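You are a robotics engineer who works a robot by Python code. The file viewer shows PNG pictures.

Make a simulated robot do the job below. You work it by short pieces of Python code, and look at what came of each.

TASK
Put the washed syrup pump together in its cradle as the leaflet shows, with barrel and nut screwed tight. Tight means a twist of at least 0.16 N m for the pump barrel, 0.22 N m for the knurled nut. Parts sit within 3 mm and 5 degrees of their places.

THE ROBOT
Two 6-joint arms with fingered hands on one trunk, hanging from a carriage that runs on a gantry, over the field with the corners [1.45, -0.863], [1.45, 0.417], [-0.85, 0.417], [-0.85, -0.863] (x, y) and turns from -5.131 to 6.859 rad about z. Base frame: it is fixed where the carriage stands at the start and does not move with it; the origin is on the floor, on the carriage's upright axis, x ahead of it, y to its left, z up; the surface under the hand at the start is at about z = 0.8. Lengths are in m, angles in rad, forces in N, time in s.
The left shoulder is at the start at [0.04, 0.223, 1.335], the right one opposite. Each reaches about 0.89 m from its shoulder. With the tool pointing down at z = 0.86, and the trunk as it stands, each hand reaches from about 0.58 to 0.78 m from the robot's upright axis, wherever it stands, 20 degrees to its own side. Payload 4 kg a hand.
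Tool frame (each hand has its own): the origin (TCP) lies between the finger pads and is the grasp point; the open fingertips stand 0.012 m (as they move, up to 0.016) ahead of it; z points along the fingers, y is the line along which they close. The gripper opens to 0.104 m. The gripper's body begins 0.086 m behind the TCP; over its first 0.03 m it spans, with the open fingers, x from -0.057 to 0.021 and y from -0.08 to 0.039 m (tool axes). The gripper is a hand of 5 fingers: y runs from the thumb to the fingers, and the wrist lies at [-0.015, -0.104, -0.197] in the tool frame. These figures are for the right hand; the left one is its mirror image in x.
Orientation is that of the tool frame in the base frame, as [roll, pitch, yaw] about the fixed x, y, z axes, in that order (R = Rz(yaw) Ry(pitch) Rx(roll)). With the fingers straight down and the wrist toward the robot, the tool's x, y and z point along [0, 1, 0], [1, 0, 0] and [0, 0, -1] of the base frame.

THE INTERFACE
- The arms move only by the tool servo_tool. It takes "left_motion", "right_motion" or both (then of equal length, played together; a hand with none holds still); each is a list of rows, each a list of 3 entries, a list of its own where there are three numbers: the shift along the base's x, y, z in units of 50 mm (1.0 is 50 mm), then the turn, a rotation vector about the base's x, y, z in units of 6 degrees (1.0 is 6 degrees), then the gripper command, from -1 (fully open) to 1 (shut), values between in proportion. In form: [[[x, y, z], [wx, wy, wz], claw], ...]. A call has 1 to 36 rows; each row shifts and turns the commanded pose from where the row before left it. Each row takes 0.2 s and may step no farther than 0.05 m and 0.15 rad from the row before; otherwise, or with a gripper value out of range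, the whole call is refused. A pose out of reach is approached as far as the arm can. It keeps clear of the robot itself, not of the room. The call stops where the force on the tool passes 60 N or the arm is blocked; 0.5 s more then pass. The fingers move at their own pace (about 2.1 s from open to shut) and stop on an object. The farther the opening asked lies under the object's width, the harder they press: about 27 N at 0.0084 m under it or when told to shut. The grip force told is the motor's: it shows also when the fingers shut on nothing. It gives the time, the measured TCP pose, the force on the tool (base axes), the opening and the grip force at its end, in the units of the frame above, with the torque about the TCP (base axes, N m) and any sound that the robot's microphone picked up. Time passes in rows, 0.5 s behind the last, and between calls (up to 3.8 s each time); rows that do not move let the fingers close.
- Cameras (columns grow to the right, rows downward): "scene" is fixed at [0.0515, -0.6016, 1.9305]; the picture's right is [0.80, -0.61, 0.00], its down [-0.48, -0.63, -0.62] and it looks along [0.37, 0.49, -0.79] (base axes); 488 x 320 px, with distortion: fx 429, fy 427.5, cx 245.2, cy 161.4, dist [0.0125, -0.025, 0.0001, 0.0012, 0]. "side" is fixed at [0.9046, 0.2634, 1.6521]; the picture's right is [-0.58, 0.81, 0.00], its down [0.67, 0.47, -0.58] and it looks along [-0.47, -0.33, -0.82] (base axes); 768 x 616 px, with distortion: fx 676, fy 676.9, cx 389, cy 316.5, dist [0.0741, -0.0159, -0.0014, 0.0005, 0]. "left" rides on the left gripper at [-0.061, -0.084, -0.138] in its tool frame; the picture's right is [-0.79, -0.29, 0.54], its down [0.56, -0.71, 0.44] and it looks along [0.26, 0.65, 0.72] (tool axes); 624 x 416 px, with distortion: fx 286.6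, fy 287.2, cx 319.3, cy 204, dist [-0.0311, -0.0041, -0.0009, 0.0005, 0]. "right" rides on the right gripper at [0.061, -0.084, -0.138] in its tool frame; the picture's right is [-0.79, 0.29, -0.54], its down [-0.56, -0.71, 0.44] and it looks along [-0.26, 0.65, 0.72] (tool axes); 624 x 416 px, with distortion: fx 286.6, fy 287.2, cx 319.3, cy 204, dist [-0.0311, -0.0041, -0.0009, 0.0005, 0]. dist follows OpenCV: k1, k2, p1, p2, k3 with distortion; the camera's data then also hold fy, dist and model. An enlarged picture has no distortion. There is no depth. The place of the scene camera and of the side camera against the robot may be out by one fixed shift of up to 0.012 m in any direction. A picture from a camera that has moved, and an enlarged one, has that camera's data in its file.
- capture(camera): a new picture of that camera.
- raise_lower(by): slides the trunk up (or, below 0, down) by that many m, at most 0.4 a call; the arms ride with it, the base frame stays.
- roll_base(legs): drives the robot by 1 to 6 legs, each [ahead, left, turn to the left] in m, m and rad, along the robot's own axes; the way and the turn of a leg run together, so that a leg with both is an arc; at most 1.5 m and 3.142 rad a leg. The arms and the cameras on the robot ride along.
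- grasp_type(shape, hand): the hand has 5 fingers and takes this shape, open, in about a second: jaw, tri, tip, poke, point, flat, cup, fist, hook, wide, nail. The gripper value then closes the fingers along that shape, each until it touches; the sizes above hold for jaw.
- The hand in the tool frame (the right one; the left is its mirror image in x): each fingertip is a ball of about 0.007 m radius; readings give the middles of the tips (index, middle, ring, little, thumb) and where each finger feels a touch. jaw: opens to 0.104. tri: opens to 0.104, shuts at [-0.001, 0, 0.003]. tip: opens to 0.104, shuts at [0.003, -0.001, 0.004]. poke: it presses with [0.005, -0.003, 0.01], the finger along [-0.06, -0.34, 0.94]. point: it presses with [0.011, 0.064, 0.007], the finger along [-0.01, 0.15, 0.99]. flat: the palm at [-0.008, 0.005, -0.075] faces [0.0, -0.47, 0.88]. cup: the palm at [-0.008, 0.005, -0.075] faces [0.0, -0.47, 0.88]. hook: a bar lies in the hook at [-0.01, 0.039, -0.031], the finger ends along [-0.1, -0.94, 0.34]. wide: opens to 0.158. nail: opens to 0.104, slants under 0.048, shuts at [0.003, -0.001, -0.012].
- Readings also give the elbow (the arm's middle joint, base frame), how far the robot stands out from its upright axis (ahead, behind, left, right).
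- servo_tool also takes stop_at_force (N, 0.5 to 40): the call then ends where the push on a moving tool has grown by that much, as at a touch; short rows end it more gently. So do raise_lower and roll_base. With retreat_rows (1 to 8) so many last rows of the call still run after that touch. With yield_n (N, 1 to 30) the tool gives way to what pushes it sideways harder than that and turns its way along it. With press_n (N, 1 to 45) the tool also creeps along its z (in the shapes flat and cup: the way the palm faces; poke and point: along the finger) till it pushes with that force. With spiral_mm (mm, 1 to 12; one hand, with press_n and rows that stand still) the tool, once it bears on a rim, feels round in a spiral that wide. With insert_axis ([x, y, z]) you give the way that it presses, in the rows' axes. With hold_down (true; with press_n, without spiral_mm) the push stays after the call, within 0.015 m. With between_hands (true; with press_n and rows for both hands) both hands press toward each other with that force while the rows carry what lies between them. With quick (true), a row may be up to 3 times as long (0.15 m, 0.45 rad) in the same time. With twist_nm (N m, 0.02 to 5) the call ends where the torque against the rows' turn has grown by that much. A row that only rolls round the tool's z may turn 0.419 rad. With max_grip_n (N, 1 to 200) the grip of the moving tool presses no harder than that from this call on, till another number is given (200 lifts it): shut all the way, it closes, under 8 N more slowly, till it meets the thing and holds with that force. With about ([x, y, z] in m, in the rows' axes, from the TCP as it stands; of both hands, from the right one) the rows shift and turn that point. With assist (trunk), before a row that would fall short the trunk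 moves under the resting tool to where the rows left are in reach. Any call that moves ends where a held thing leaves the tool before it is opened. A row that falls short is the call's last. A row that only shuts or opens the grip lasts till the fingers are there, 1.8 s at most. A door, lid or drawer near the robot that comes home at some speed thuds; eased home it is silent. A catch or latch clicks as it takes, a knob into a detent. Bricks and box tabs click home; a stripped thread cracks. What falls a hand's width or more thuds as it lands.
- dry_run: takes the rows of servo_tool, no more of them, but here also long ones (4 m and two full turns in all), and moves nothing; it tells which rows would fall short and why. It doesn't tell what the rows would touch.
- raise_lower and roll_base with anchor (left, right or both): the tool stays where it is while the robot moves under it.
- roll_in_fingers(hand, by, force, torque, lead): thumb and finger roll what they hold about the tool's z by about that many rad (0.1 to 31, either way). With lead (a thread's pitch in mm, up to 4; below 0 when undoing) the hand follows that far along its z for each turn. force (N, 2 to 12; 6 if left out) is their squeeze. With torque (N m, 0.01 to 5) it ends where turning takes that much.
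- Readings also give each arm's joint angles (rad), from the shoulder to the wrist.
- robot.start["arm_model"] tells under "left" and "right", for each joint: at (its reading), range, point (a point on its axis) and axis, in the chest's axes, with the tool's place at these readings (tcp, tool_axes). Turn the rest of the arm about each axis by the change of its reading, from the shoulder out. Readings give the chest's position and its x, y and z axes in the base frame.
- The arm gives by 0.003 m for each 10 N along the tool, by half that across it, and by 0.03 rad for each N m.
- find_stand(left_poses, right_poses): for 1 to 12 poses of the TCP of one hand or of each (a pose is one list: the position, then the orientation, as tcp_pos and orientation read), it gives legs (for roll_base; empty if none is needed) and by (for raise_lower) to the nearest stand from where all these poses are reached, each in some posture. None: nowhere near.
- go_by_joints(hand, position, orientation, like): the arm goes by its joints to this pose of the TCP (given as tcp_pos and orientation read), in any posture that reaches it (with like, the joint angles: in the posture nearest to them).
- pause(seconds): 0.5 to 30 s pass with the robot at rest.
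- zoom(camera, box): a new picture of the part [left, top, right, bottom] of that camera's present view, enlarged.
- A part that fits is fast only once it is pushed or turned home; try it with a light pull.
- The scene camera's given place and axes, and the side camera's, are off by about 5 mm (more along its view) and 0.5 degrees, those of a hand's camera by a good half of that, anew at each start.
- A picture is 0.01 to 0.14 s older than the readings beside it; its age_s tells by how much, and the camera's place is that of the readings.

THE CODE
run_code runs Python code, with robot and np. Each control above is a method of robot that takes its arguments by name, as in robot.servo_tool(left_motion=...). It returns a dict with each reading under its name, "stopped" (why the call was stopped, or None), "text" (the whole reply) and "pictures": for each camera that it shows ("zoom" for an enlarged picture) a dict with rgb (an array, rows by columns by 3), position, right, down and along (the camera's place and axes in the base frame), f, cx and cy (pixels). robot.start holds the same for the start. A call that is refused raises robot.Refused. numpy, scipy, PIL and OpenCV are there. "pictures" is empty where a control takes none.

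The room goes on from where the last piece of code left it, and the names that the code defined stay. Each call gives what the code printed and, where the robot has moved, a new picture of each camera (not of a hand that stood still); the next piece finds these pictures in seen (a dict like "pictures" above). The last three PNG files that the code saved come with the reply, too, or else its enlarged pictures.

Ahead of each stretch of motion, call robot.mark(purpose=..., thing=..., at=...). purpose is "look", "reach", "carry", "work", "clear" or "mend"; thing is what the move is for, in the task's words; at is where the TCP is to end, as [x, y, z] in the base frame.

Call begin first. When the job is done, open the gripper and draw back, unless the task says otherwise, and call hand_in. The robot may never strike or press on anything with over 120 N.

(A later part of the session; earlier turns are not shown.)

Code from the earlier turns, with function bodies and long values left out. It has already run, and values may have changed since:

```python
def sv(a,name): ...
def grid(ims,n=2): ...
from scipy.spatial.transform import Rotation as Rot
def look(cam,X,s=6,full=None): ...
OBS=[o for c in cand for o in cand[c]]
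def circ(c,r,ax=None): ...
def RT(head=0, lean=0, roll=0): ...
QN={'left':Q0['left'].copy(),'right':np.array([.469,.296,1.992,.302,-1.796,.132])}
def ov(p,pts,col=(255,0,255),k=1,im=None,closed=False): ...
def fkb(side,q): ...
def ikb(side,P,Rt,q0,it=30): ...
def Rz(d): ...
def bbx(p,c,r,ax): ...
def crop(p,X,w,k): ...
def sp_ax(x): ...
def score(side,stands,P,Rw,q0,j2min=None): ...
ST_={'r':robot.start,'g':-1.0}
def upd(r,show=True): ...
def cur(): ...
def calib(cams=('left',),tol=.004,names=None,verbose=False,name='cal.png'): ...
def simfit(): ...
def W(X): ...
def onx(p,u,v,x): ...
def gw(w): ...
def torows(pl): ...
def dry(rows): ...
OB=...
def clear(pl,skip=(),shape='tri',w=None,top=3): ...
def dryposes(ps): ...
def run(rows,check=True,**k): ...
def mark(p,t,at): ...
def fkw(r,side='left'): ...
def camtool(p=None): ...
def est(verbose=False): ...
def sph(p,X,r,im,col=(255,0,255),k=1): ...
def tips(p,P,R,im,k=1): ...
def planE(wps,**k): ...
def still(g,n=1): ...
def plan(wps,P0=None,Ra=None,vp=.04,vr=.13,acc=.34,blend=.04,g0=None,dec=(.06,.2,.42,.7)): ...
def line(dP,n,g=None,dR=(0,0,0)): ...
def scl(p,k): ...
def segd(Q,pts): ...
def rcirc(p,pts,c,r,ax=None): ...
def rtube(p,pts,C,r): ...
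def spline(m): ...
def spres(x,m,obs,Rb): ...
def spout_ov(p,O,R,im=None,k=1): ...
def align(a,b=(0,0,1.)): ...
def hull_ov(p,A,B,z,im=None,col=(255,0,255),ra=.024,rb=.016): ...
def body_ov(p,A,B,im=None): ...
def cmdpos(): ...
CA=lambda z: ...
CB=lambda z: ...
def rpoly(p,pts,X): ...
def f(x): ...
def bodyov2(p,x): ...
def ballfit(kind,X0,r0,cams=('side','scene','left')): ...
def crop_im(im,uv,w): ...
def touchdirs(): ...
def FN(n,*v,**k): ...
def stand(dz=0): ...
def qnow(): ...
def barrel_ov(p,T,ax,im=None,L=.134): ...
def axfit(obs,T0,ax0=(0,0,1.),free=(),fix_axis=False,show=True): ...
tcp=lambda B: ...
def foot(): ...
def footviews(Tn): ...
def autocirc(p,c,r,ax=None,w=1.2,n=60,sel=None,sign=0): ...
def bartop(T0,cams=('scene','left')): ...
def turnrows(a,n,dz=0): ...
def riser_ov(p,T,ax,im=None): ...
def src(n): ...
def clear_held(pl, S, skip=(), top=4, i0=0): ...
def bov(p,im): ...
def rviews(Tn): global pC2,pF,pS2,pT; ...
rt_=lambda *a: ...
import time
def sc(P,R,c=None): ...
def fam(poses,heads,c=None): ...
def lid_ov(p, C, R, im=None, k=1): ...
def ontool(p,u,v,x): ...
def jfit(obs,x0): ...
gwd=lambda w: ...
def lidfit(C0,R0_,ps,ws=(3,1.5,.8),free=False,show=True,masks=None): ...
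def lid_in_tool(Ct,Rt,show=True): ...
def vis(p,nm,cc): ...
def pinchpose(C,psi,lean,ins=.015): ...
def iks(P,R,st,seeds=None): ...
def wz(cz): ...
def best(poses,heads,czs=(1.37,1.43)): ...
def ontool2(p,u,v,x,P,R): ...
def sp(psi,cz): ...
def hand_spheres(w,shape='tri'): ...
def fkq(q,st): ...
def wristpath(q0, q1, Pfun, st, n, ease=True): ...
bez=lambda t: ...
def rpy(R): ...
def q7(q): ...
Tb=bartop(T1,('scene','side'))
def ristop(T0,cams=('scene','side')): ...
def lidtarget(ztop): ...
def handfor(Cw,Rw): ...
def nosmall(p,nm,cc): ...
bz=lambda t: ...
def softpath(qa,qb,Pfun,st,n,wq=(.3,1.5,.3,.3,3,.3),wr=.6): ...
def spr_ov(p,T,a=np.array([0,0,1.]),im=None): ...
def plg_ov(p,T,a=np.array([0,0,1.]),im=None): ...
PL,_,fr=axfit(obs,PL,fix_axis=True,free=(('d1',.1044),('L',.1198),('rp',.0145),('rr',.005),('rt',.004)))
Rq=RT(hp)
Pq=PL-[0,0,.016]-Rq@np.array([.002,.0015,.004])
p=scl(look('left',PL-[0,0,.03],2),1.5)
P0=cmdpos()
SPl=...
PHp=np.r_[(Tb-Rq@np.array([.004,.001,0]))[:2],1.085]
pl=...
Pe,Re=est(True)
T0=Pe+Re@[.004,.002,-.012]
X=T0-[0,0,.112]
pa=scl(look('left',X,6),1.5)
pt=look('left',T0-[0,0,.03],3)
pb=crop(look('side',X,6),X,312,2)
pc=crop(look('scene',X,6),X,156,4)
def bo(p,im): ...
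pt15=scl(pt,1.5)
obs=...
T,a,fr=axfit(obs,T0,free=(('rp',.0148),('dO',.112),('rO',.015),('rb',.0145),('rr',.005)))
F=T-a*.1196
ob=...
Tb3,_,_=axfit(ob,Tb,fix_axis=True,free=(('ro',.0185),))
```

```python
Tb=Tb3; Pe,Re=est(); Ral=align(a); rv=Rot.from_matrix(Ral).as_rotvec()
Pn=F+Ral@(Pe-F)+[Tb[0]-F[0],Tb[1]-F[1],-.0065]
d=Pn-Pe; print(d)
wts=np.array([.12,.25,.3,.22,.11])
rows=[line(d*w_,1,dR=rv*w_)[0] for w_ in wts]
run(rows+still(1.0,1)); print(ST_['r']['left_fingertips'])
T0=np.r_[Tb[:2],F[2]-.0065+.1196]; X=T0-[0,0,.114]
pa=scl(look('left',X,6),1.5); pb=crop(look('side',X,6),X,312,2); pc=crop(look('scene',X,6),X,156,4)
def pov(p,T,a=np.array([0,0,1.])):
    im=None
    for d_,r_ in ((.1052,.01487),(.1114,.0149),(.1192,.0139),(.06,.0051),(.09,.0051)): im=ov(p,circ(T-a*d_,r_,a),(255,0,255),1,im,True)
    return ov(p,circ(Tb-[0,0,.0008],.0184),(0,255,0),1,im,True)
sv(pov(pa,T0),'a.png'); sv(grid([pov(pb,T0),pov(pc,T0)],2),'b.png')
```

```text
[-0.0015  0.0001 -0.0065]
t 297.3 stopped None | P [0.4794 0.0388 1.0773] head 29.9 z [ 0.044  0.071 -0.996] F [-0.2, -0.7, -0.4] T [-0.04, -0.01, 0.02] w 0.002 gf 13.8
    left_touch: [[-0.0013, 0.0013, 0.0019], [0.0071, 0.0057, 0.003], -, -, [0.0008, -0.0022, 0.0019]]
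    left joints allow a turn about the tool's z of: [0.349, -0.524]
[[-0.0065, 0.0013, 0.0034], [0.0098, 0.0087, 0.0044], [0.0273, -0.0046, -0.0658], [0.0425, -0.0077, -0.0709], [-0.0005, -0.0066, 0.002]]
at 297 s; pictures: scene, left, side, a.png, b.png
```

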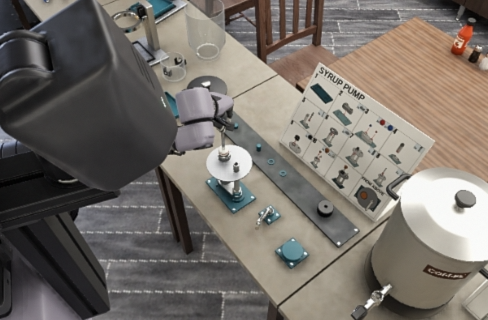

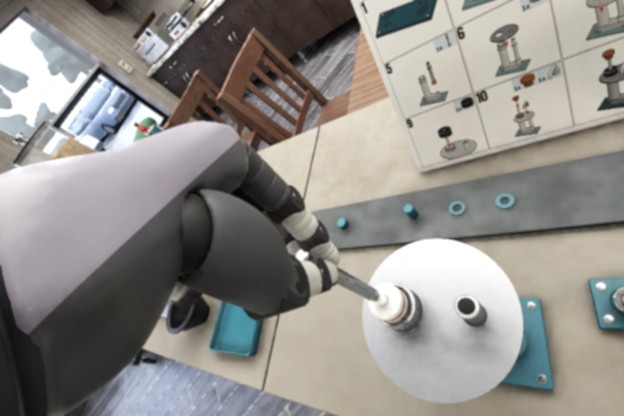

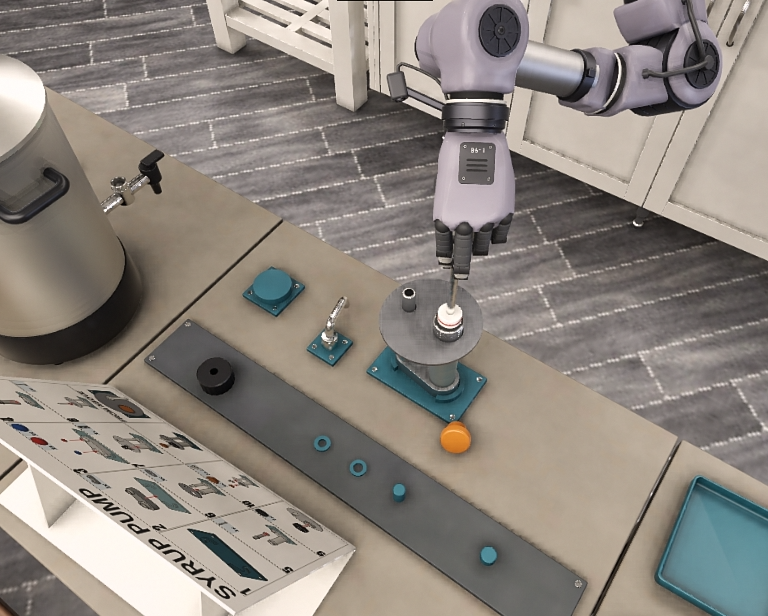

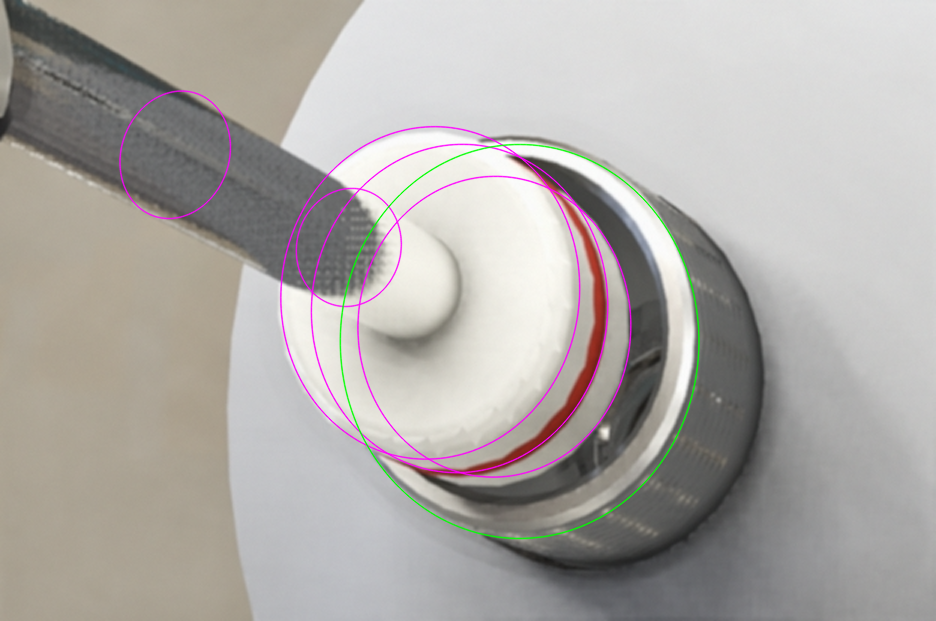

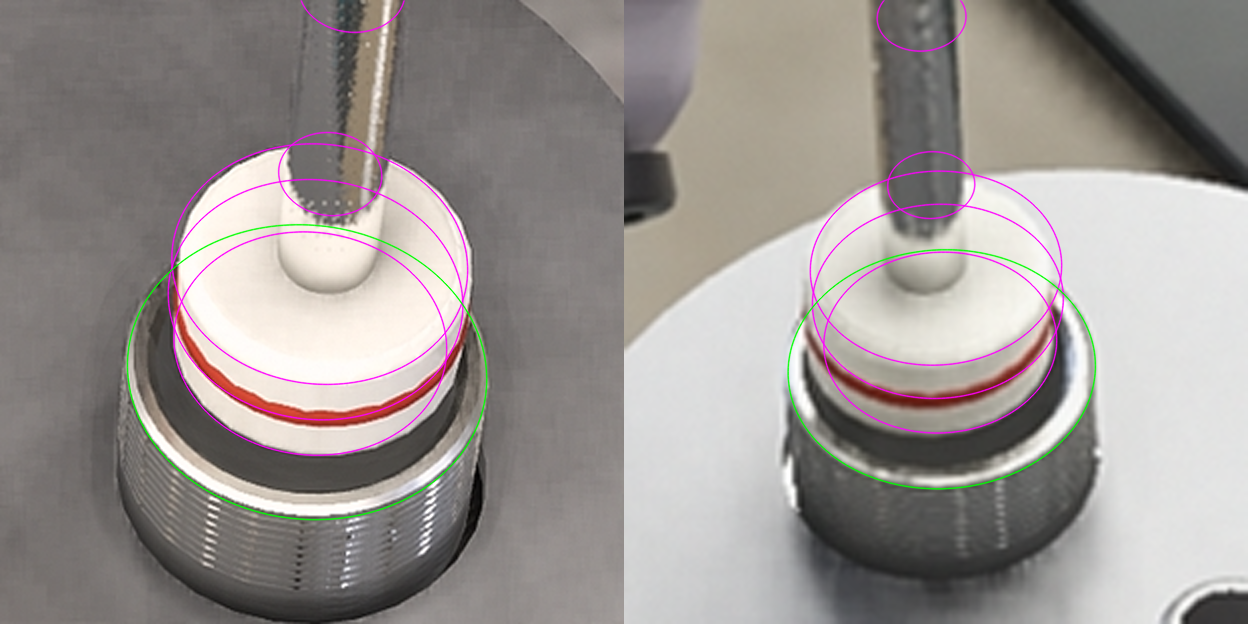

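```python
obs=[(pb,(0,0),(.1052,.01487),[(178,262),(205,192),(255,155),(288,146),(400,163),(455,210),(472,275)]),
(pb,(0,0),(.1114,.0149),[(178,318),(205,370),(255,405),(320,419),(385,407),(440,372)]),(pb,(0,0),(.1192,.0139),[(215,415),(265,444),(325,455),(385,442)]),
(pb,(0,0),('side',.003,.1,.0051),[(303,5),(288,150),(279,240),(406,10),(388,160),(378,245)]),
(pc,(624,0),(.1114,.0149),[(812,350),(855,388),(925,402),(990,388),(1040,345)]),(pc,(624,0),(.1192,.0139),[(850,413),(928,436),(1000,416)]),
(pc,(624,0),('side',.003,.1,.0051),[(869,10),(877,140),(885,255),(957,10),(962,140),(966,255)]),
(pa,(0,0),(.1114,.0149),[(530,168),(578,220),(601,300),(585,390),(525,452),(460,472),(420,468)]),
(pa,(0,0),('side',.003,.1,.0051),[(15,2),(150,75),(310,165),(10,143),(150,215),(270,275)])]
T,a,_=axfit(obs,T0); F=T-a*.1196; print(((F-Tb)*1000).round(1))
T2,a2,_=axfit(obs[:6],T0); F2_=T2-a2*.1196; print(((F2_-Tb)*1000).round(1)); print(cmdpos(),est(True)[0])
```

```text
top [0.4805 0.0433 1.0892] axis deg [ 0.12 -0.03] {} rms 0.31
   [('si', -0.03, 0.08), ('si', -0.07, 0.16), ('si', 0.01, 0.05), ('si', -0.12, 0.09), ('sc', 0.3, 0.39), ('sc', 0.15, 0.2), ('sc', -0.09, 0.28), ('le', -0.29, 0.34), ('le', -0.33, 0.3)]
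[-0.6  0.4  3.4]
top [0.4798 0.0425 1.089 ] axis deg [-0.14 -0.39] {} rms 0.18
   [('si', -0.03, 0.09), ('si', 0.0, 0.18), ('si', 0.05, 0.06), ('si', -0.11, 0.06), ('sc', 0.06, 0.33), ('sc', -0.09, 0.15)]
[-0.8  0.5  3.2]
read [0.4794 0.0388 1.0773] fk [0.4806 0.0389 1.0767] cam [0.4809 0.0385 1.0765]
[0.4802 0.0392 1.0786] [0.4803 0.0387 1.0768]
at 297 s; pictures: scene, side
```

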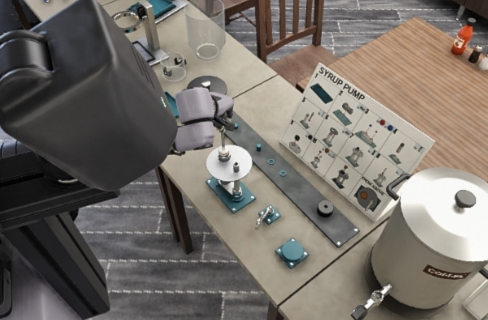

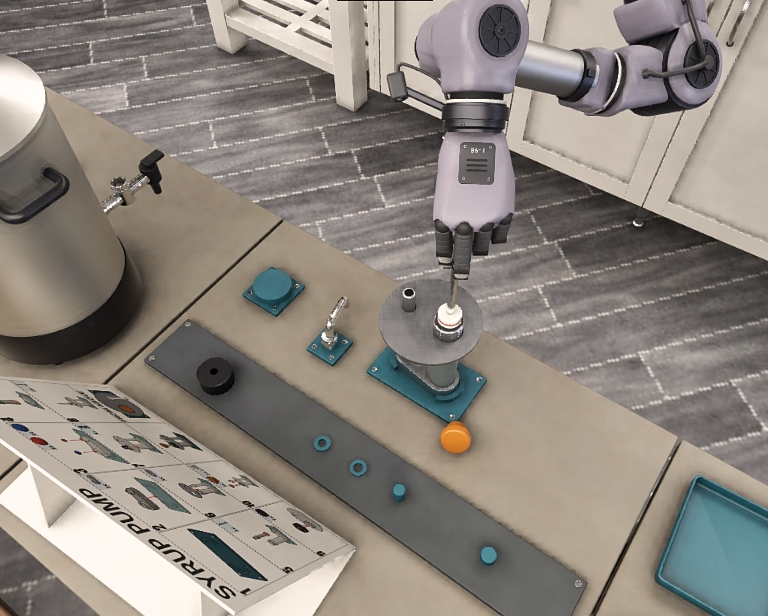

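```python
run(line([.0007,-.0004,-.0005],1)+line([0,0,-.008],5)+line([0,0,-.036],9)+line([0,0,-.009],4),stop_at_force=2.5); print(ST_['r']['left_fingertips'])
Pe,Re=est(True); X=Tb+[0,0,.02]
sv(scl(look('left',X,2),1.5)['rgb'],'a.png'); sv(grid([crop(look('side',X,6),X,480,1.3)['rgb'],crop(look('scene',X,6),X,260,2.4)['rgb']],2),'b.png')
```

```text
t 302.0 stopped stopped in row 19 (left hand): the force on the tool changed by as much as was asked; the commanded pose now lies on the row's line, as far along as the tool got | P [0.4819 0.0382 1.0256] head 29.9 z [ 0.044  0.071 -0.996] F [0.7, -0.1, 0.5] T [-0.01, 0.0, 0.0] w 0.0028 gf 14.2
    left_touch: [[-0.0009, 0.0023, 0.0025], [0.007, 0.0061, 0.0027], -, -, [0.0015, -0.0026, 0.0022]]
    left joints allow a turn about the tool's z of: [0.698, -0.873]
    stopped in row 19 (left hand): the force on the tool changed by as much as was asked; the commanded pose now lies on the row's line, as far along as the tool got
[[-0.0058, 0.0002, 0.0024], [0.0098, 0.0087, 0.0044], [0.0273, -0.0046, -0.0658], [0.0425, -0.0077, -0.0709], [-0.0005, -0.0066, 0.002]]
read [0.4819 0.0382 1.0256] fk [0.4821 0.0382 1.0262] cam [0.4817 0.0388 1.0253]
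at 302 s; pictures: scene, left, side, a.png, b.png
```

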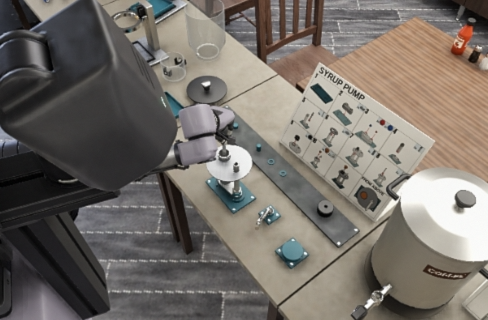

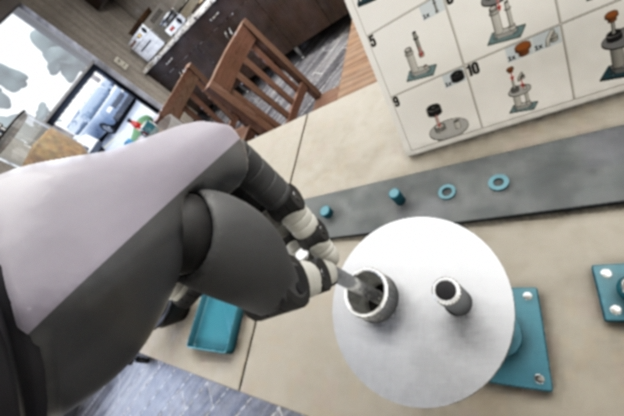

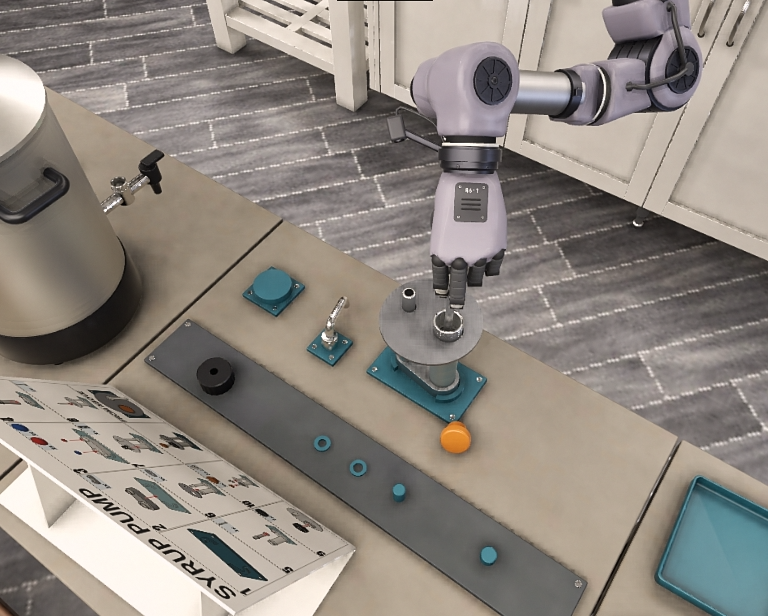

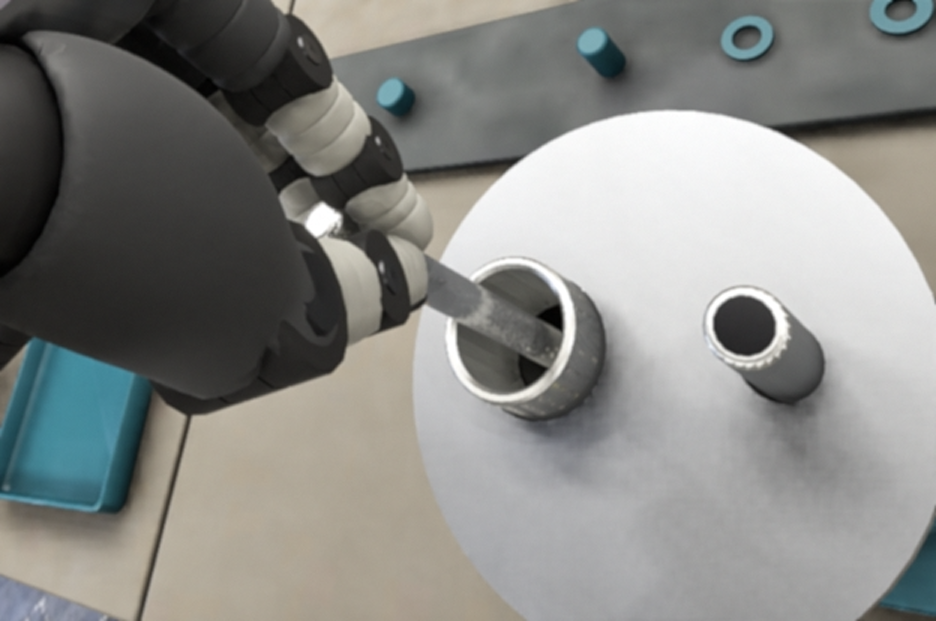

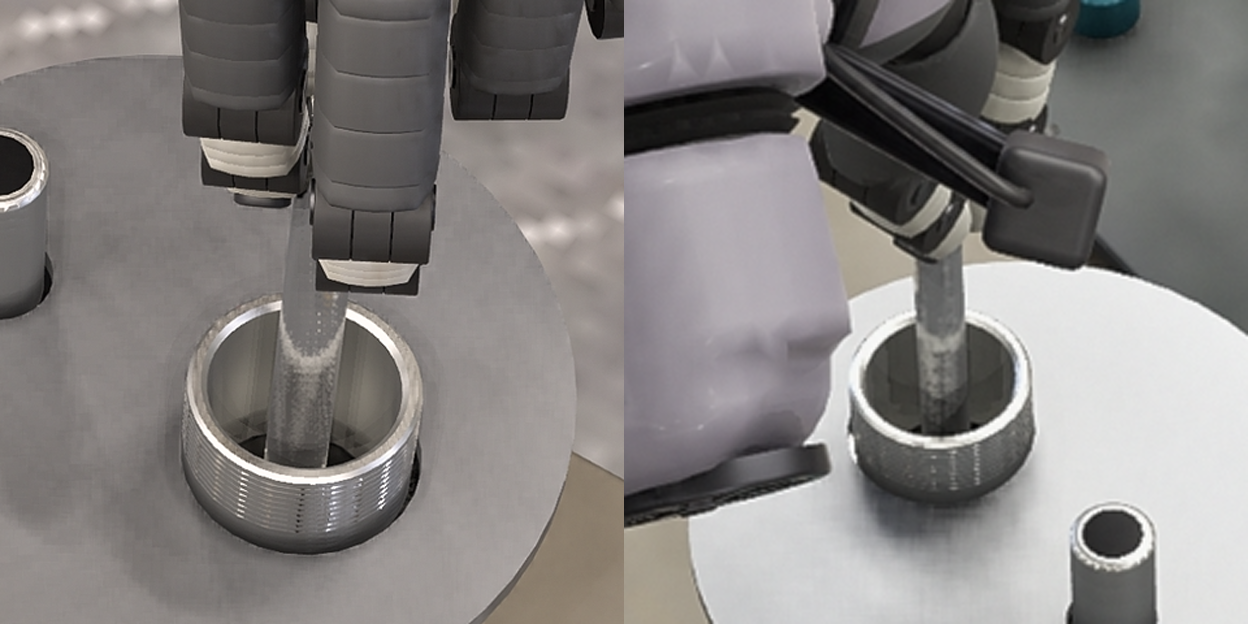

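```python
t0=time.time()
NT=W([.6582,-.2203,.8354]); print(NT)
s0=stand()
for hd in (20,0,-20,-40,-60): print(hd,[round(float(score('left',[stand(dz)],NT-[0,0,.004],RT(hd),QN['left'])[0][0]),2) for dz in (0,-.02,-.04,.02)])
XYH=np.array([[x,y,h] for x in np.arange(-.14,-.019,.03) for y in np.arange(-.29,.011,.05) for h in np.arange(-48.3,-7,5)])
def chain(C,P,heads,q0):
    q=np.broadcast_to(q0,(len(C),6)); out=[]
    for hd in heads:
        m,q,_=score('left',C,P,RT(hd),q); out.append(m)
    return np.array(out)
RES=[]
for cz in (1.392,1.42,1.45):
    C=wz(cz); Pn=Tb+[0,0,.004]
    up_=chain(C,Pn,[20,45,70,95,110],QN['left']); dn=chain(C,Pn,[0,-25,-50],QN['left'])
    hov=np.max([sc(Tb+[0,0,.098],RT(h_),C) for h_ in (30,50,70)],0)
    spo=np.minimum(sc([.519,-.128,.822],RT(-40,0,15),C),sc([.4795,-.017,1.0],RT(-59,0,15),C))
    kp=np.max([sc([.5466,.1064,.823],RT(-64,0,-42),wz(c2)) for c2 in (cz,)],0)
    kp2=np.max([sc([.5466,.1064,.823],RT(-64,0,-42),wz(c2)) for c2 in (1.30,1.36)],0)
    kq=np.max([sc(Tb+[0,0,.115],RT(h_,0,22),C) for h_ in (-30,0,25)],0)
    for i in range(len(C)): RES.append((C[i],dict(up95=up_[:4,i].min(),up110=up_[4,i],dn=dn[:,i].min(),hov=hov[i],spo=spo[i],kp=kp[i],kp2=kp2[i],kq=kq[i])))
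print(time.time()-t0)
for keys in (['up95','dn','hov','spo','kp','kq'],['up95','dn','hov','spo','kp2','kq'],['up95','dn','hov','spo']):
    print(keys)
    for c_,d_ in sorted(RES,key=lambda r_:-min(r_[1][k] for k in keys))[:5]: print('  ',c_.round(3),{k:round(float(v),2) for k,v in d_.items()})
for c_,d_ in RES:
    if abs(c_[0]+.08)<.01 and abs(c_[1]+.29)<.01 and abs(c_[2]+18.3)<.1: print('here',c_.round(3),{k:round(float(v),2) for k,v in d_.items()})
```

```text
[ 0.6591 -0.2202  0.8349]
20 [-1.0, 0.01, 0.17, -1.0]
0 [0.03, 0.21, 0.34, -1.0]
-20 [0.09, 0.27, 0.39, -1.0]
-40 [-1.0, 0.11, 0.29, -1.0]
-60 [-1.0, -1.0, -1.0, -1.0]
5.989044666290283
['up95', 'dn', 'hov', 'spo', 'kp', 'kq']
   [ -0.14   -0.29  -48.3     1.392] {'up95': -1.0, 'up110': -1.0, 'dn': -1.0, 'hov': -1.0, 'spo': -1.0, 'kp': -1.0, 'kp2': -1.0, 'kq': -1.0}
   [ -0.14   -0.29  -43.3     1.392] {'up95': -1.0, 'up110': 0.03, 'dn': -1.0, 'hov': -1.0, 'spo': -1.0, 'kp': -1.0, 'kp2': -1.0, 'kq': -1.0}
   [ -0.14   -0.29  -38.3     1.392] {'up95': -1.0, 'up110': -1.0, 'dn': -1.0, 'hov': -1.0, 'spo': -1.0, 'kp': -1.0, 'kp2': -1.0, 'kq': -1.0}
   [ -0.14   -0.29  -33.3     1.392] {'up95': -1.0, 'up110': -1.0, 'dn': -1.0, 'hov': -1.0, 'spo': -1.0, 'kp': -1.0, 'kp2': -1.0, 'kq': -1.0}
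   [ -0.14   -0.29  -28.3     1.392] {'up95': 0.02, 'up110': -1.0, 'dn': -1.0, 'hov': 0.35, 'spo': -1.0, 'kp': -1.0, 'kp2': -1.0, 'kq': 0.18}
['up95', 'dn', 'hov', 'spo', 'kp2', 'kq']
   [ -0.02  -0.14 -23.3    1.45] {'up95': 0.02, 'up110': -1.0, 'dn': 0.44, 'hov': 0.33, 'spo': 0.05, 'kp': -1.0, 'kp2': 0.25, 'kq': 0.27}
   [ -0.05  -0.04 -28.3    1.45] {'up95': 0.0, 'up110': -1.0, 'dn': 0.38, 'hov': 0.07, 'spo': -0.02, 'kp': -1.0, 'kp2': 0.36, 'kq': 0.18}
   [ -0.08   0.01 -28.3    1.45] {'up95': -0.02, 'up110': -1.0, 'dn': 0.18, 'hov': -0.01, 'spo': 0.0, 'kp': -1.0, 'kp2': 0.05, 'kq': -0.04}
   [ -0.02  -0.09 -23.3    1.45] {'up95': 0.01, 'up110': -1.0, 'dn': 0.42, 'hov': 0.04, 'spo': -0.12, 'kp': -1.0, 'kp2': 0.3, 'kq': 0.2}
   [ -0.05  -0.04 -23.3    1.45] {'up95': -0.11, 'up110': -1.0, 'dn': 0.16, 'hov': -0.13, 'spo': -0.13, 'kp': -1.0, 'kp2': 0.26, 'kq': -0.1}
['up95', 'dn', 'hov', 'spo']
   [ -0.14  -0.29 -13.3    1.45] {'up95': 0.34, 'up110': 0.27, 'dn': 0.79, 'hov': 0.53, 'spo': 0.39, 'kp': -1.0, 'kp2': -1.0, 'kq': 0.66}
   [-0.11 -0.29 -8.3   1.45] {'up95': 0.34, 'up110': 0.25, 'dn': 0.72, 'hov': 0.52, 'spo': 0.4, 'kp': -1.0, 'kp2': -1.0, 'kq': 0.63}
   [-0.14 -0.29 -8.3   1.42] {'up95': 0.33, 'up110': 0.26, 'dn': 0.66, 'hov': 0.48, 'spo': 0.44, 'kp': -1.0, 'kp2': -1.0, 'kq': 0.62}
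   [ -0.14  -0.24 -13.3    1.45] {'up95': 0.32, 'up110': 0.24, 'dn': 0.77, 'hov': 0.5, 'spo': 0.32, 'kp': -1.0, 'kp2': -1.0, 'kq': 0.65}
   [-0.08 -0.29 -8.3   1.45] {'up95': 0.28, 'up110': 0.18, 'dn': 0.75, 'hov': 0.49, 'spo': 0.35, 'kp': -1.0, 'kp2': -1.0, 'kq': 0.54}
here [ -0.08   -0.29  -18.3     1.392] {'up95': 0.01, 'up110': -1.0, 'dn': 0.55, 'hov': 0.38, 'spo': 0.47, 'kp': -1.0, 'kp2': -1.0, 'kq': 0.36}
here [ -0.08  -0.29 -18.3    1.42] {'up95': 0.08, 'up110': -1.0, 'dn': 0.62, 'hov': 0.43, 'spo': 0.53, 'kp': -1.0, 'kp2': -1.0, 'kq': 0.41}
here [ -0.08  -0.29 -18.3    1.45] {'up95': 0.16, 'up110': 0.05, 'dn': 0.66, 'hov': 0.5, 'spo': 0.53, 'kp': -1.0, 'kp2': -1.0, 'kq': 0.47}
at 302 s; pictures: none, as the robot has not moved
```

```python
NUT=dict(r=.024,h=.0244,rh=.0055)
def nut_ov(p,T,a=np.array([0,0,1.]),im=None):
    for d,r_ in((0,NUT['rh']),(0.0008,NUT['r']),(NUT['h'],NUT['r'])): im=ov(p,circ(T-a*d,r_,a),(255,0,255),1,im,True)
    return im
X=NT-[0,0,.01]; pb=crop(look('side',X,6),X,312,2); pc=crop(look('scene',X,6),X,156,4)
ob=[(p,(0,0),(0,'rh'),autocirc(p,NT,.0055,w=1.5,sign=1)) for p in (pb,pc)]
NT,_,fr=axfit(ob,NT,fix_axis=True,free=(('rh',.0055),))
sv(grid([nut_ov(pb,NT),nut_ov(pc,NT),pb['rgb'],pc['rgb']],2),'a.png')
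hn=-20; Rn=RT(hn); Pn=NT-[0,0,.0075]-Rn@np.array([.0005,-.0005,.004])
P0=cmdpos(); Ra=cur()[1]; g1=gw(.026); OB['rod']=('c',.4803,.0429,.0055,.9,1.038)
pl=plan([(P0+[0,0,.048],Ra,g1),(np.array([.58,-.09,1.02]),RT(0),gw(.06)),(Pn+[-.004,.004,.045],Rn,gw(.066))],P0,Ra,vp=.042,blend=.045,g0=g1)
print(len(pl)-1,clear(pl,top=4),clear([(Pn,Rn,gw(.066))],top=3),dry(torows(pl)+line([.004,-.004,-.045],3)))
```

```text
top [ 0.6592 -0.2202  0.8349] axis deg [0. 0.] {'rh': np.float64(5.6)} rms 0.11
   [('si', 0.05, 0.09), ('sc', -0.05, 0.11)]
14 [('rod', np.float64(6.2), 0), ('leaflet', np.float64(27.5), 14), ('nut', np.float64(31.9), 14), ('pump', np.float64(48.7), 0)] [('nut', np.float64(5.9), 0), ('leaflet', np.float64(7.6), 0), ('rack', np.float64(10.6), 0)] every row is in reach
at 302 s; pictures: scene, side, a.png
```

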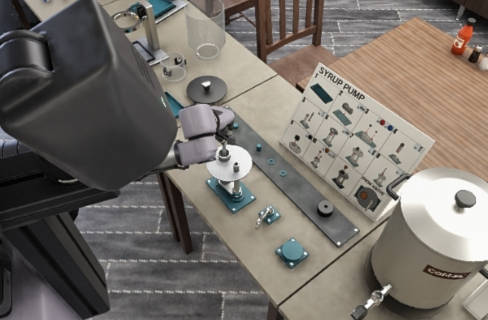

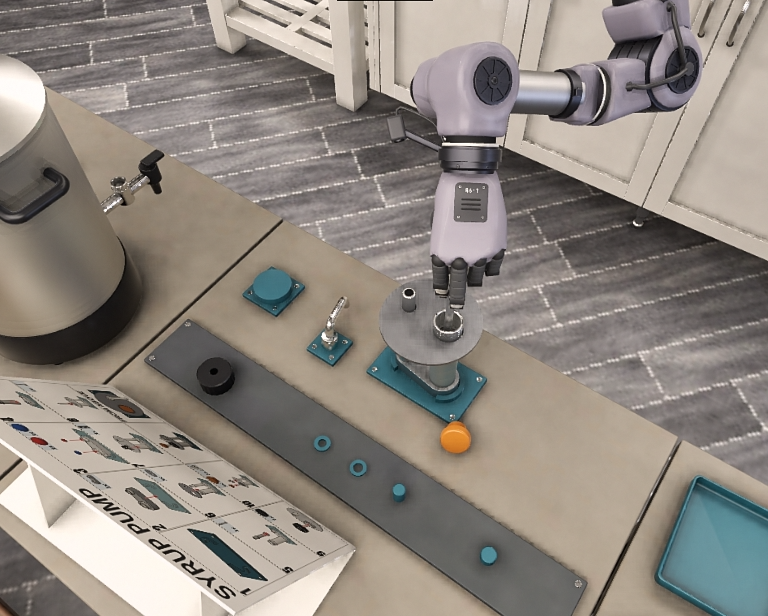

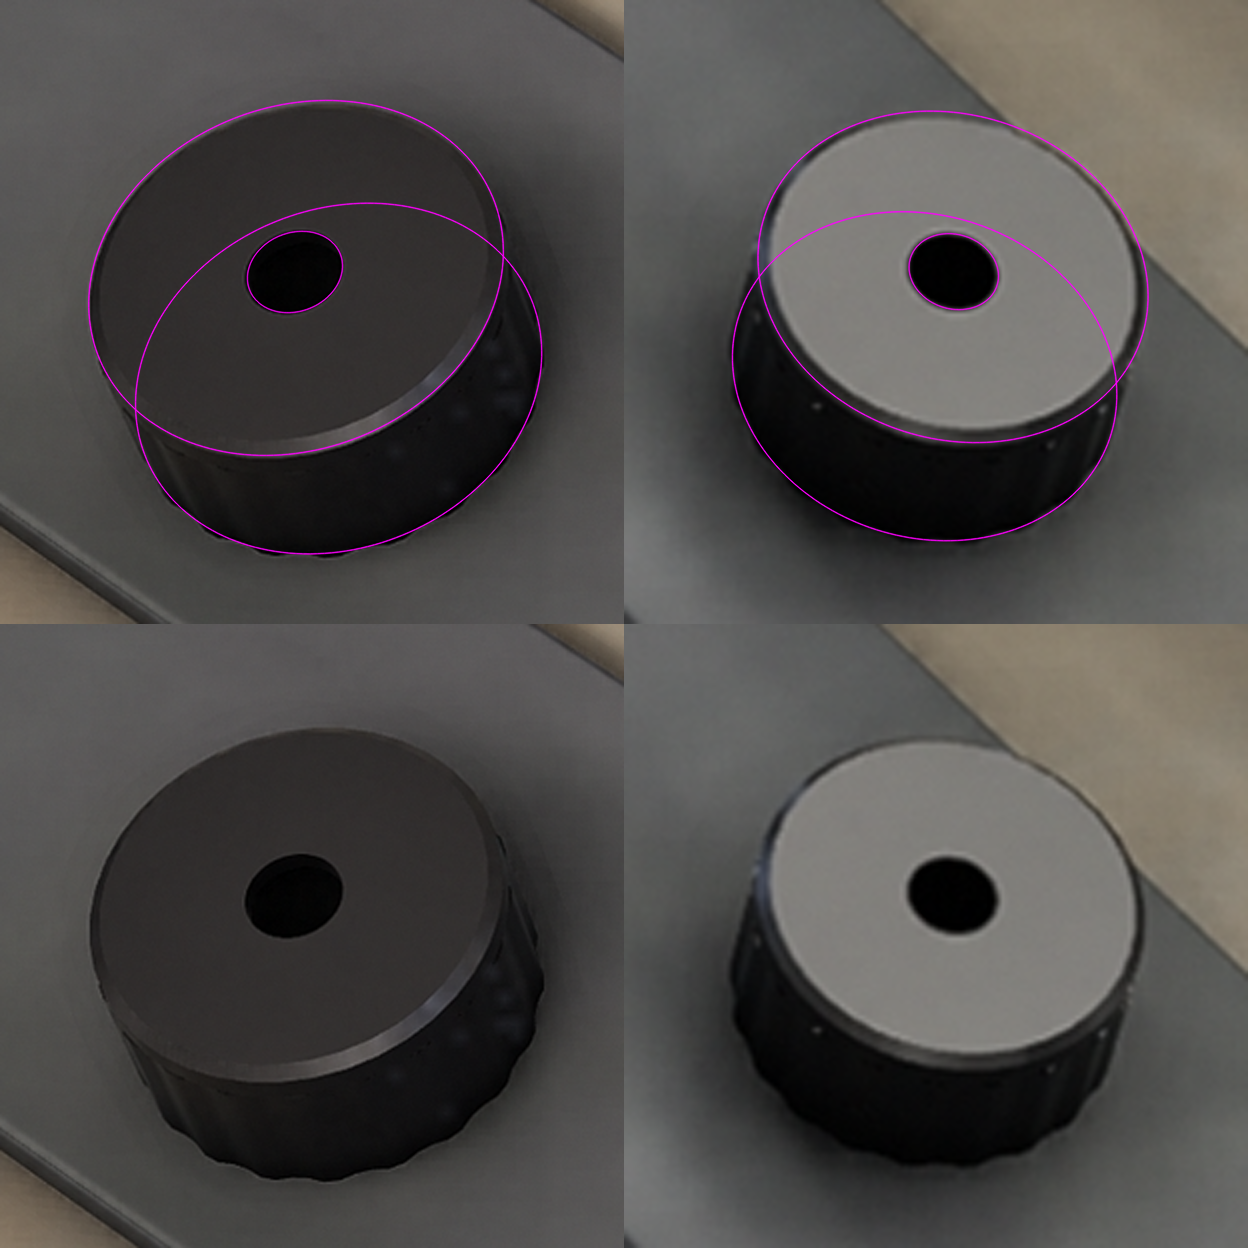

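```python
g1=gw(.032)
pl=plan([(P0+[0,0,.05],Ra,g1),(np.array([.58,-.09,1.02]),RT(0),gw(.06)),(Pn+[-.004,.004,.045],Rn,gw(.066))],P0,Ra,vp=.042,blend=.045,g0=g1)
mark('clear','plunger',P0+[0,0,.05])
run(still(g1,1),max_grip_n=200)
mark('reach','knurled nut',Pn)
run(torows(pl))
Pe,Re=est(True)
p=scl(look('left',NT-[0,0,.0],2),1.5); sv(nut_ov(p,NT),'a.png')
RTop=np.r_[Tb[:2],1.0375]; X=Tb+[0,0,.035]
pb=crop(look('side',X,5),X,480,1.6); pc=crop(look('scene',X,6),X,256,3)
def rod_ov(p,T,B=None,im=None):
    B=Tb-[0,0,.04] if B is None else B; a=(T-B)/np.linalg.norm(T-B)
    for d_,r_ in ((0,.0037),(.001,.005),(.035,.005),(.071,.005)): im=ov(p,circ(T-a*d_,r_,a),(255,0,255),1,im,True)
    return ov(p,circ(Tb,.0154),(0,255,0),1,im,True)
sv(grid([rod_ov(pb,RTop),rod_ov(pc,RTop)],2),'b.png')
```

```text
t 303.6 stopped None | P [0.481  0.039  1.0266] head 29.9 z [ 0.044  0.071 -0.996] F [-0.2, -0.7, -0.6] T [-0.02, 0.04, 0.0] w 0.0315 gf 0.2
    left_mean force: [0.05, -0.12, 0.34]
    left joints allow a turn about the tool's z of: [0.698, -0.873]
t 306.8 stopped None | P [ 0.6546 -0.2176  0.876 ] head -19.9 z [-0.002 -0.    -1.   ] F [-0.6, 0.1, 0.2] T [0.06, 0.0, 0.0] w 0.0653 gf 0.0
    left joints allow a turn about the tool's z of: [0.524, -1.047]
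read [ 0.6546 -0.2176  0.876 ] fk [ 0.6552 -0.2183  0.8763] cam [ 0.6554 -0.2166  0.8756]
at 307 s; pictures: scene, left, side, a.png, b.png
```

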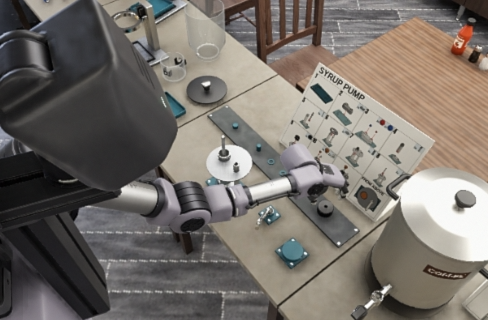

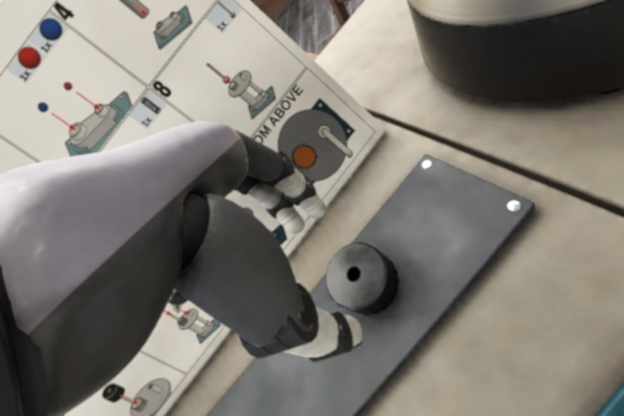

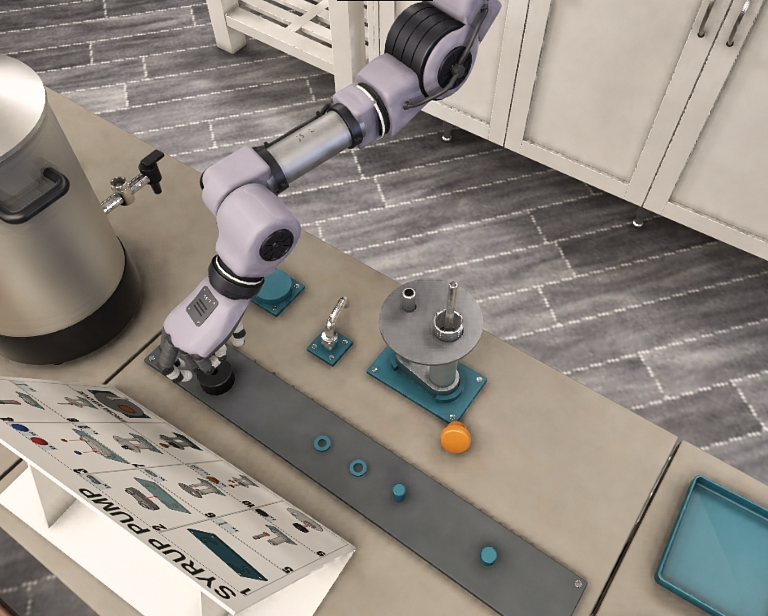

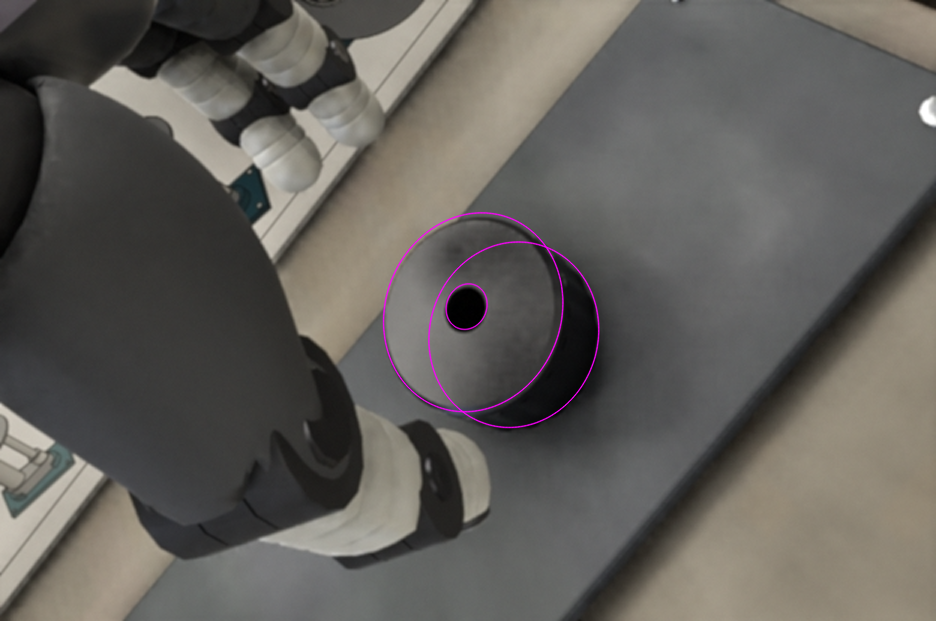

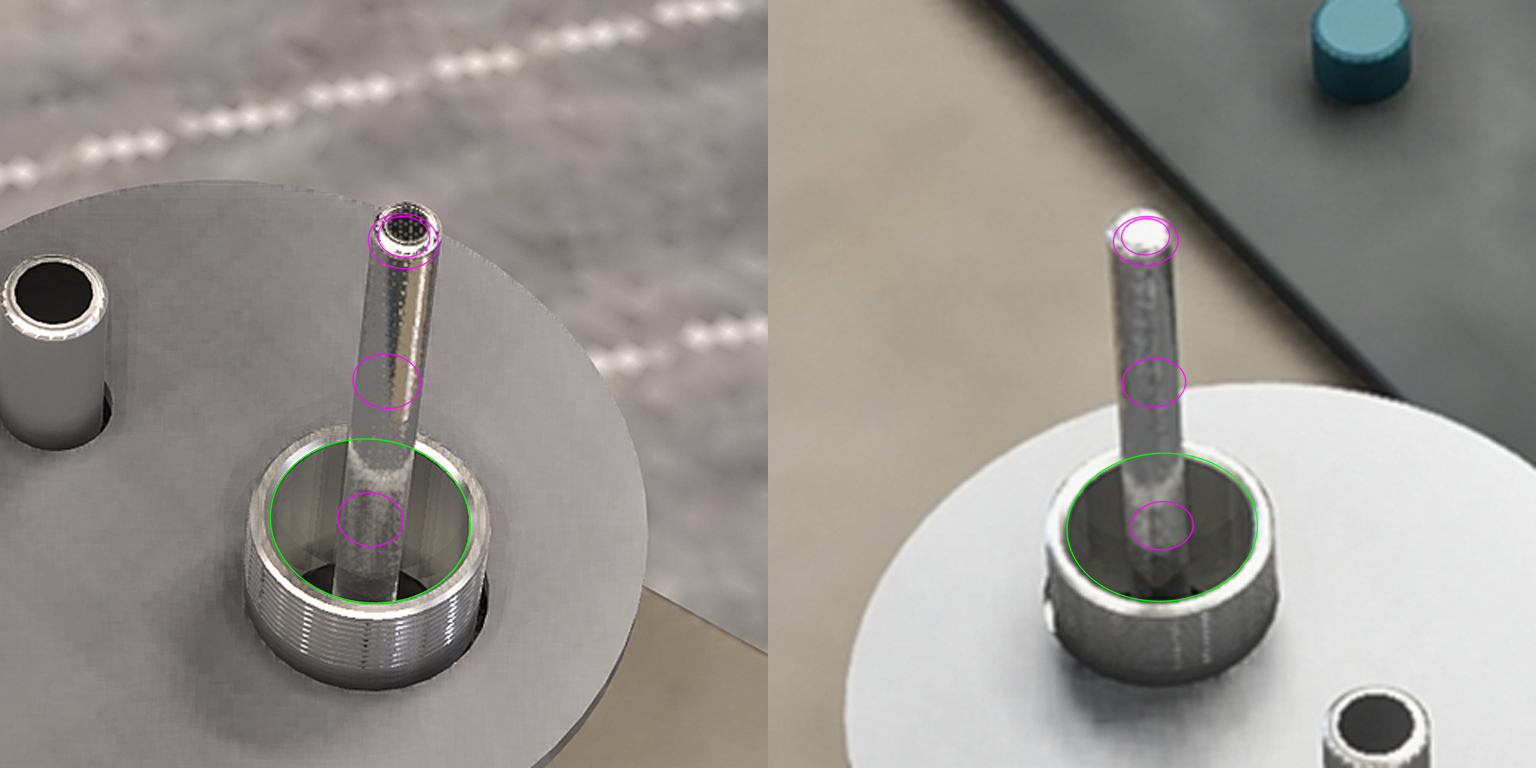

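```python
ob=[(pb,(0,0),(0,'rt'),[(383,229),(406,211),(430,229),(406,247)]),(pb,(0,0),('side',.003,.1,'rr'),[(369,245),(352,400),(335,590),(440,245),(418,410),(398,590)]),
(pc,(768,0),(0,'rt'),[(1118,229),(1141,211),(1164,229),(1141,247)]),(pc,(768,0),('side',.003,.1,'rr'),[(1108,240),(1119,400),(1127,540),(1172,240),(1181,400),(1188,540)])]
RTop,aR,_=axfit(ob,RTop,free=(('rt',.0036),('rr',.005))); Tb=bartop(Tb,('scene','side'))
P0=cmdpos()
pl=plan([(Pn+[0,0,.022],Rn,gw(.064)),(Pn,Rn,gw(.060))],P0,Rn,vp=.014,blend=.01,acc=.5,dec=(.15,.5))
run(torows(pl))
Pe,Re=est(True); print('nut in tool',(Re.T@(NT-Pe)*1000).round(1))
run(still(1.0,2),max_grip_n=14); print(ST_['r']['left_fingertips'])
p=scl(look('left',NT-[0,0,.0],2),1.5); sv(nut_ov(p,NT),'a.png')
```

```text
top [0.4804 0.0431 1.0391] axis deg [ 0.26 -0.05] {'rt': np.float64(3.46), 'rr': np.float64(4.94)} rms 0.19
   [('si', -0.13, 0.13), ('si', 0.03, 0.2), ('sc', 0.13, 0.11), ('sc', -0.02, 0.19)]
top [0.4806 0.0429 0.9658] axis deg [-0.  0.] {} rms 0.26
   [('sc', 0.03, 0.25), ('si', 0.11, 0.25)]
t 308.5 stopped None | P [ 0.6601 -0.2212  0.8308] head -19.9 z [-0.002 -0.    -1.   ] F [0.1, -0.3, 0.2] T [-0.03, 0.01, -0.01] w 0.0608 gf 0.1
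    left joints allow a turn about the tool's z of: [0.175, -0.524]
read [ 0.6601 -0.2212  0.8308] fk [ 0.6608 -0.22    0.8307] cam [ 0.6598 -0.219   0.8306]
nut in tool [-0.5 -1.  -4.2]
t 310.0 stopped None | P [ 0.6598 -0.2213  0.8306] head -19.9 z [-0.002 -0.    -1.   ] F [0.1, -0.1, -0.8] T [-0.05, 0.03, -0.01] w 0.04 gf 14.2
    left_mean force: [0.03, 0.02, 0.17]
    left_touch: [[-0.0063, 0.0221, 0.0046], [0.0087, 0.0207, 0.0045], -, -, [0.0021, -0.0251, 0.0036]]
    left joints allow a turn about the tool's z of: [0.175, -0.524]
[[-0.0083, 0.026, 0.0043], [0.01, 0.0268, 0.0035], [0.0252, -0.0069, -0.0587], [0.0423, -0.0107, -0.0654], [0.001, -0.0306, 0.0026]]
at 310 s; pictures: scene, left, side, a.png
```

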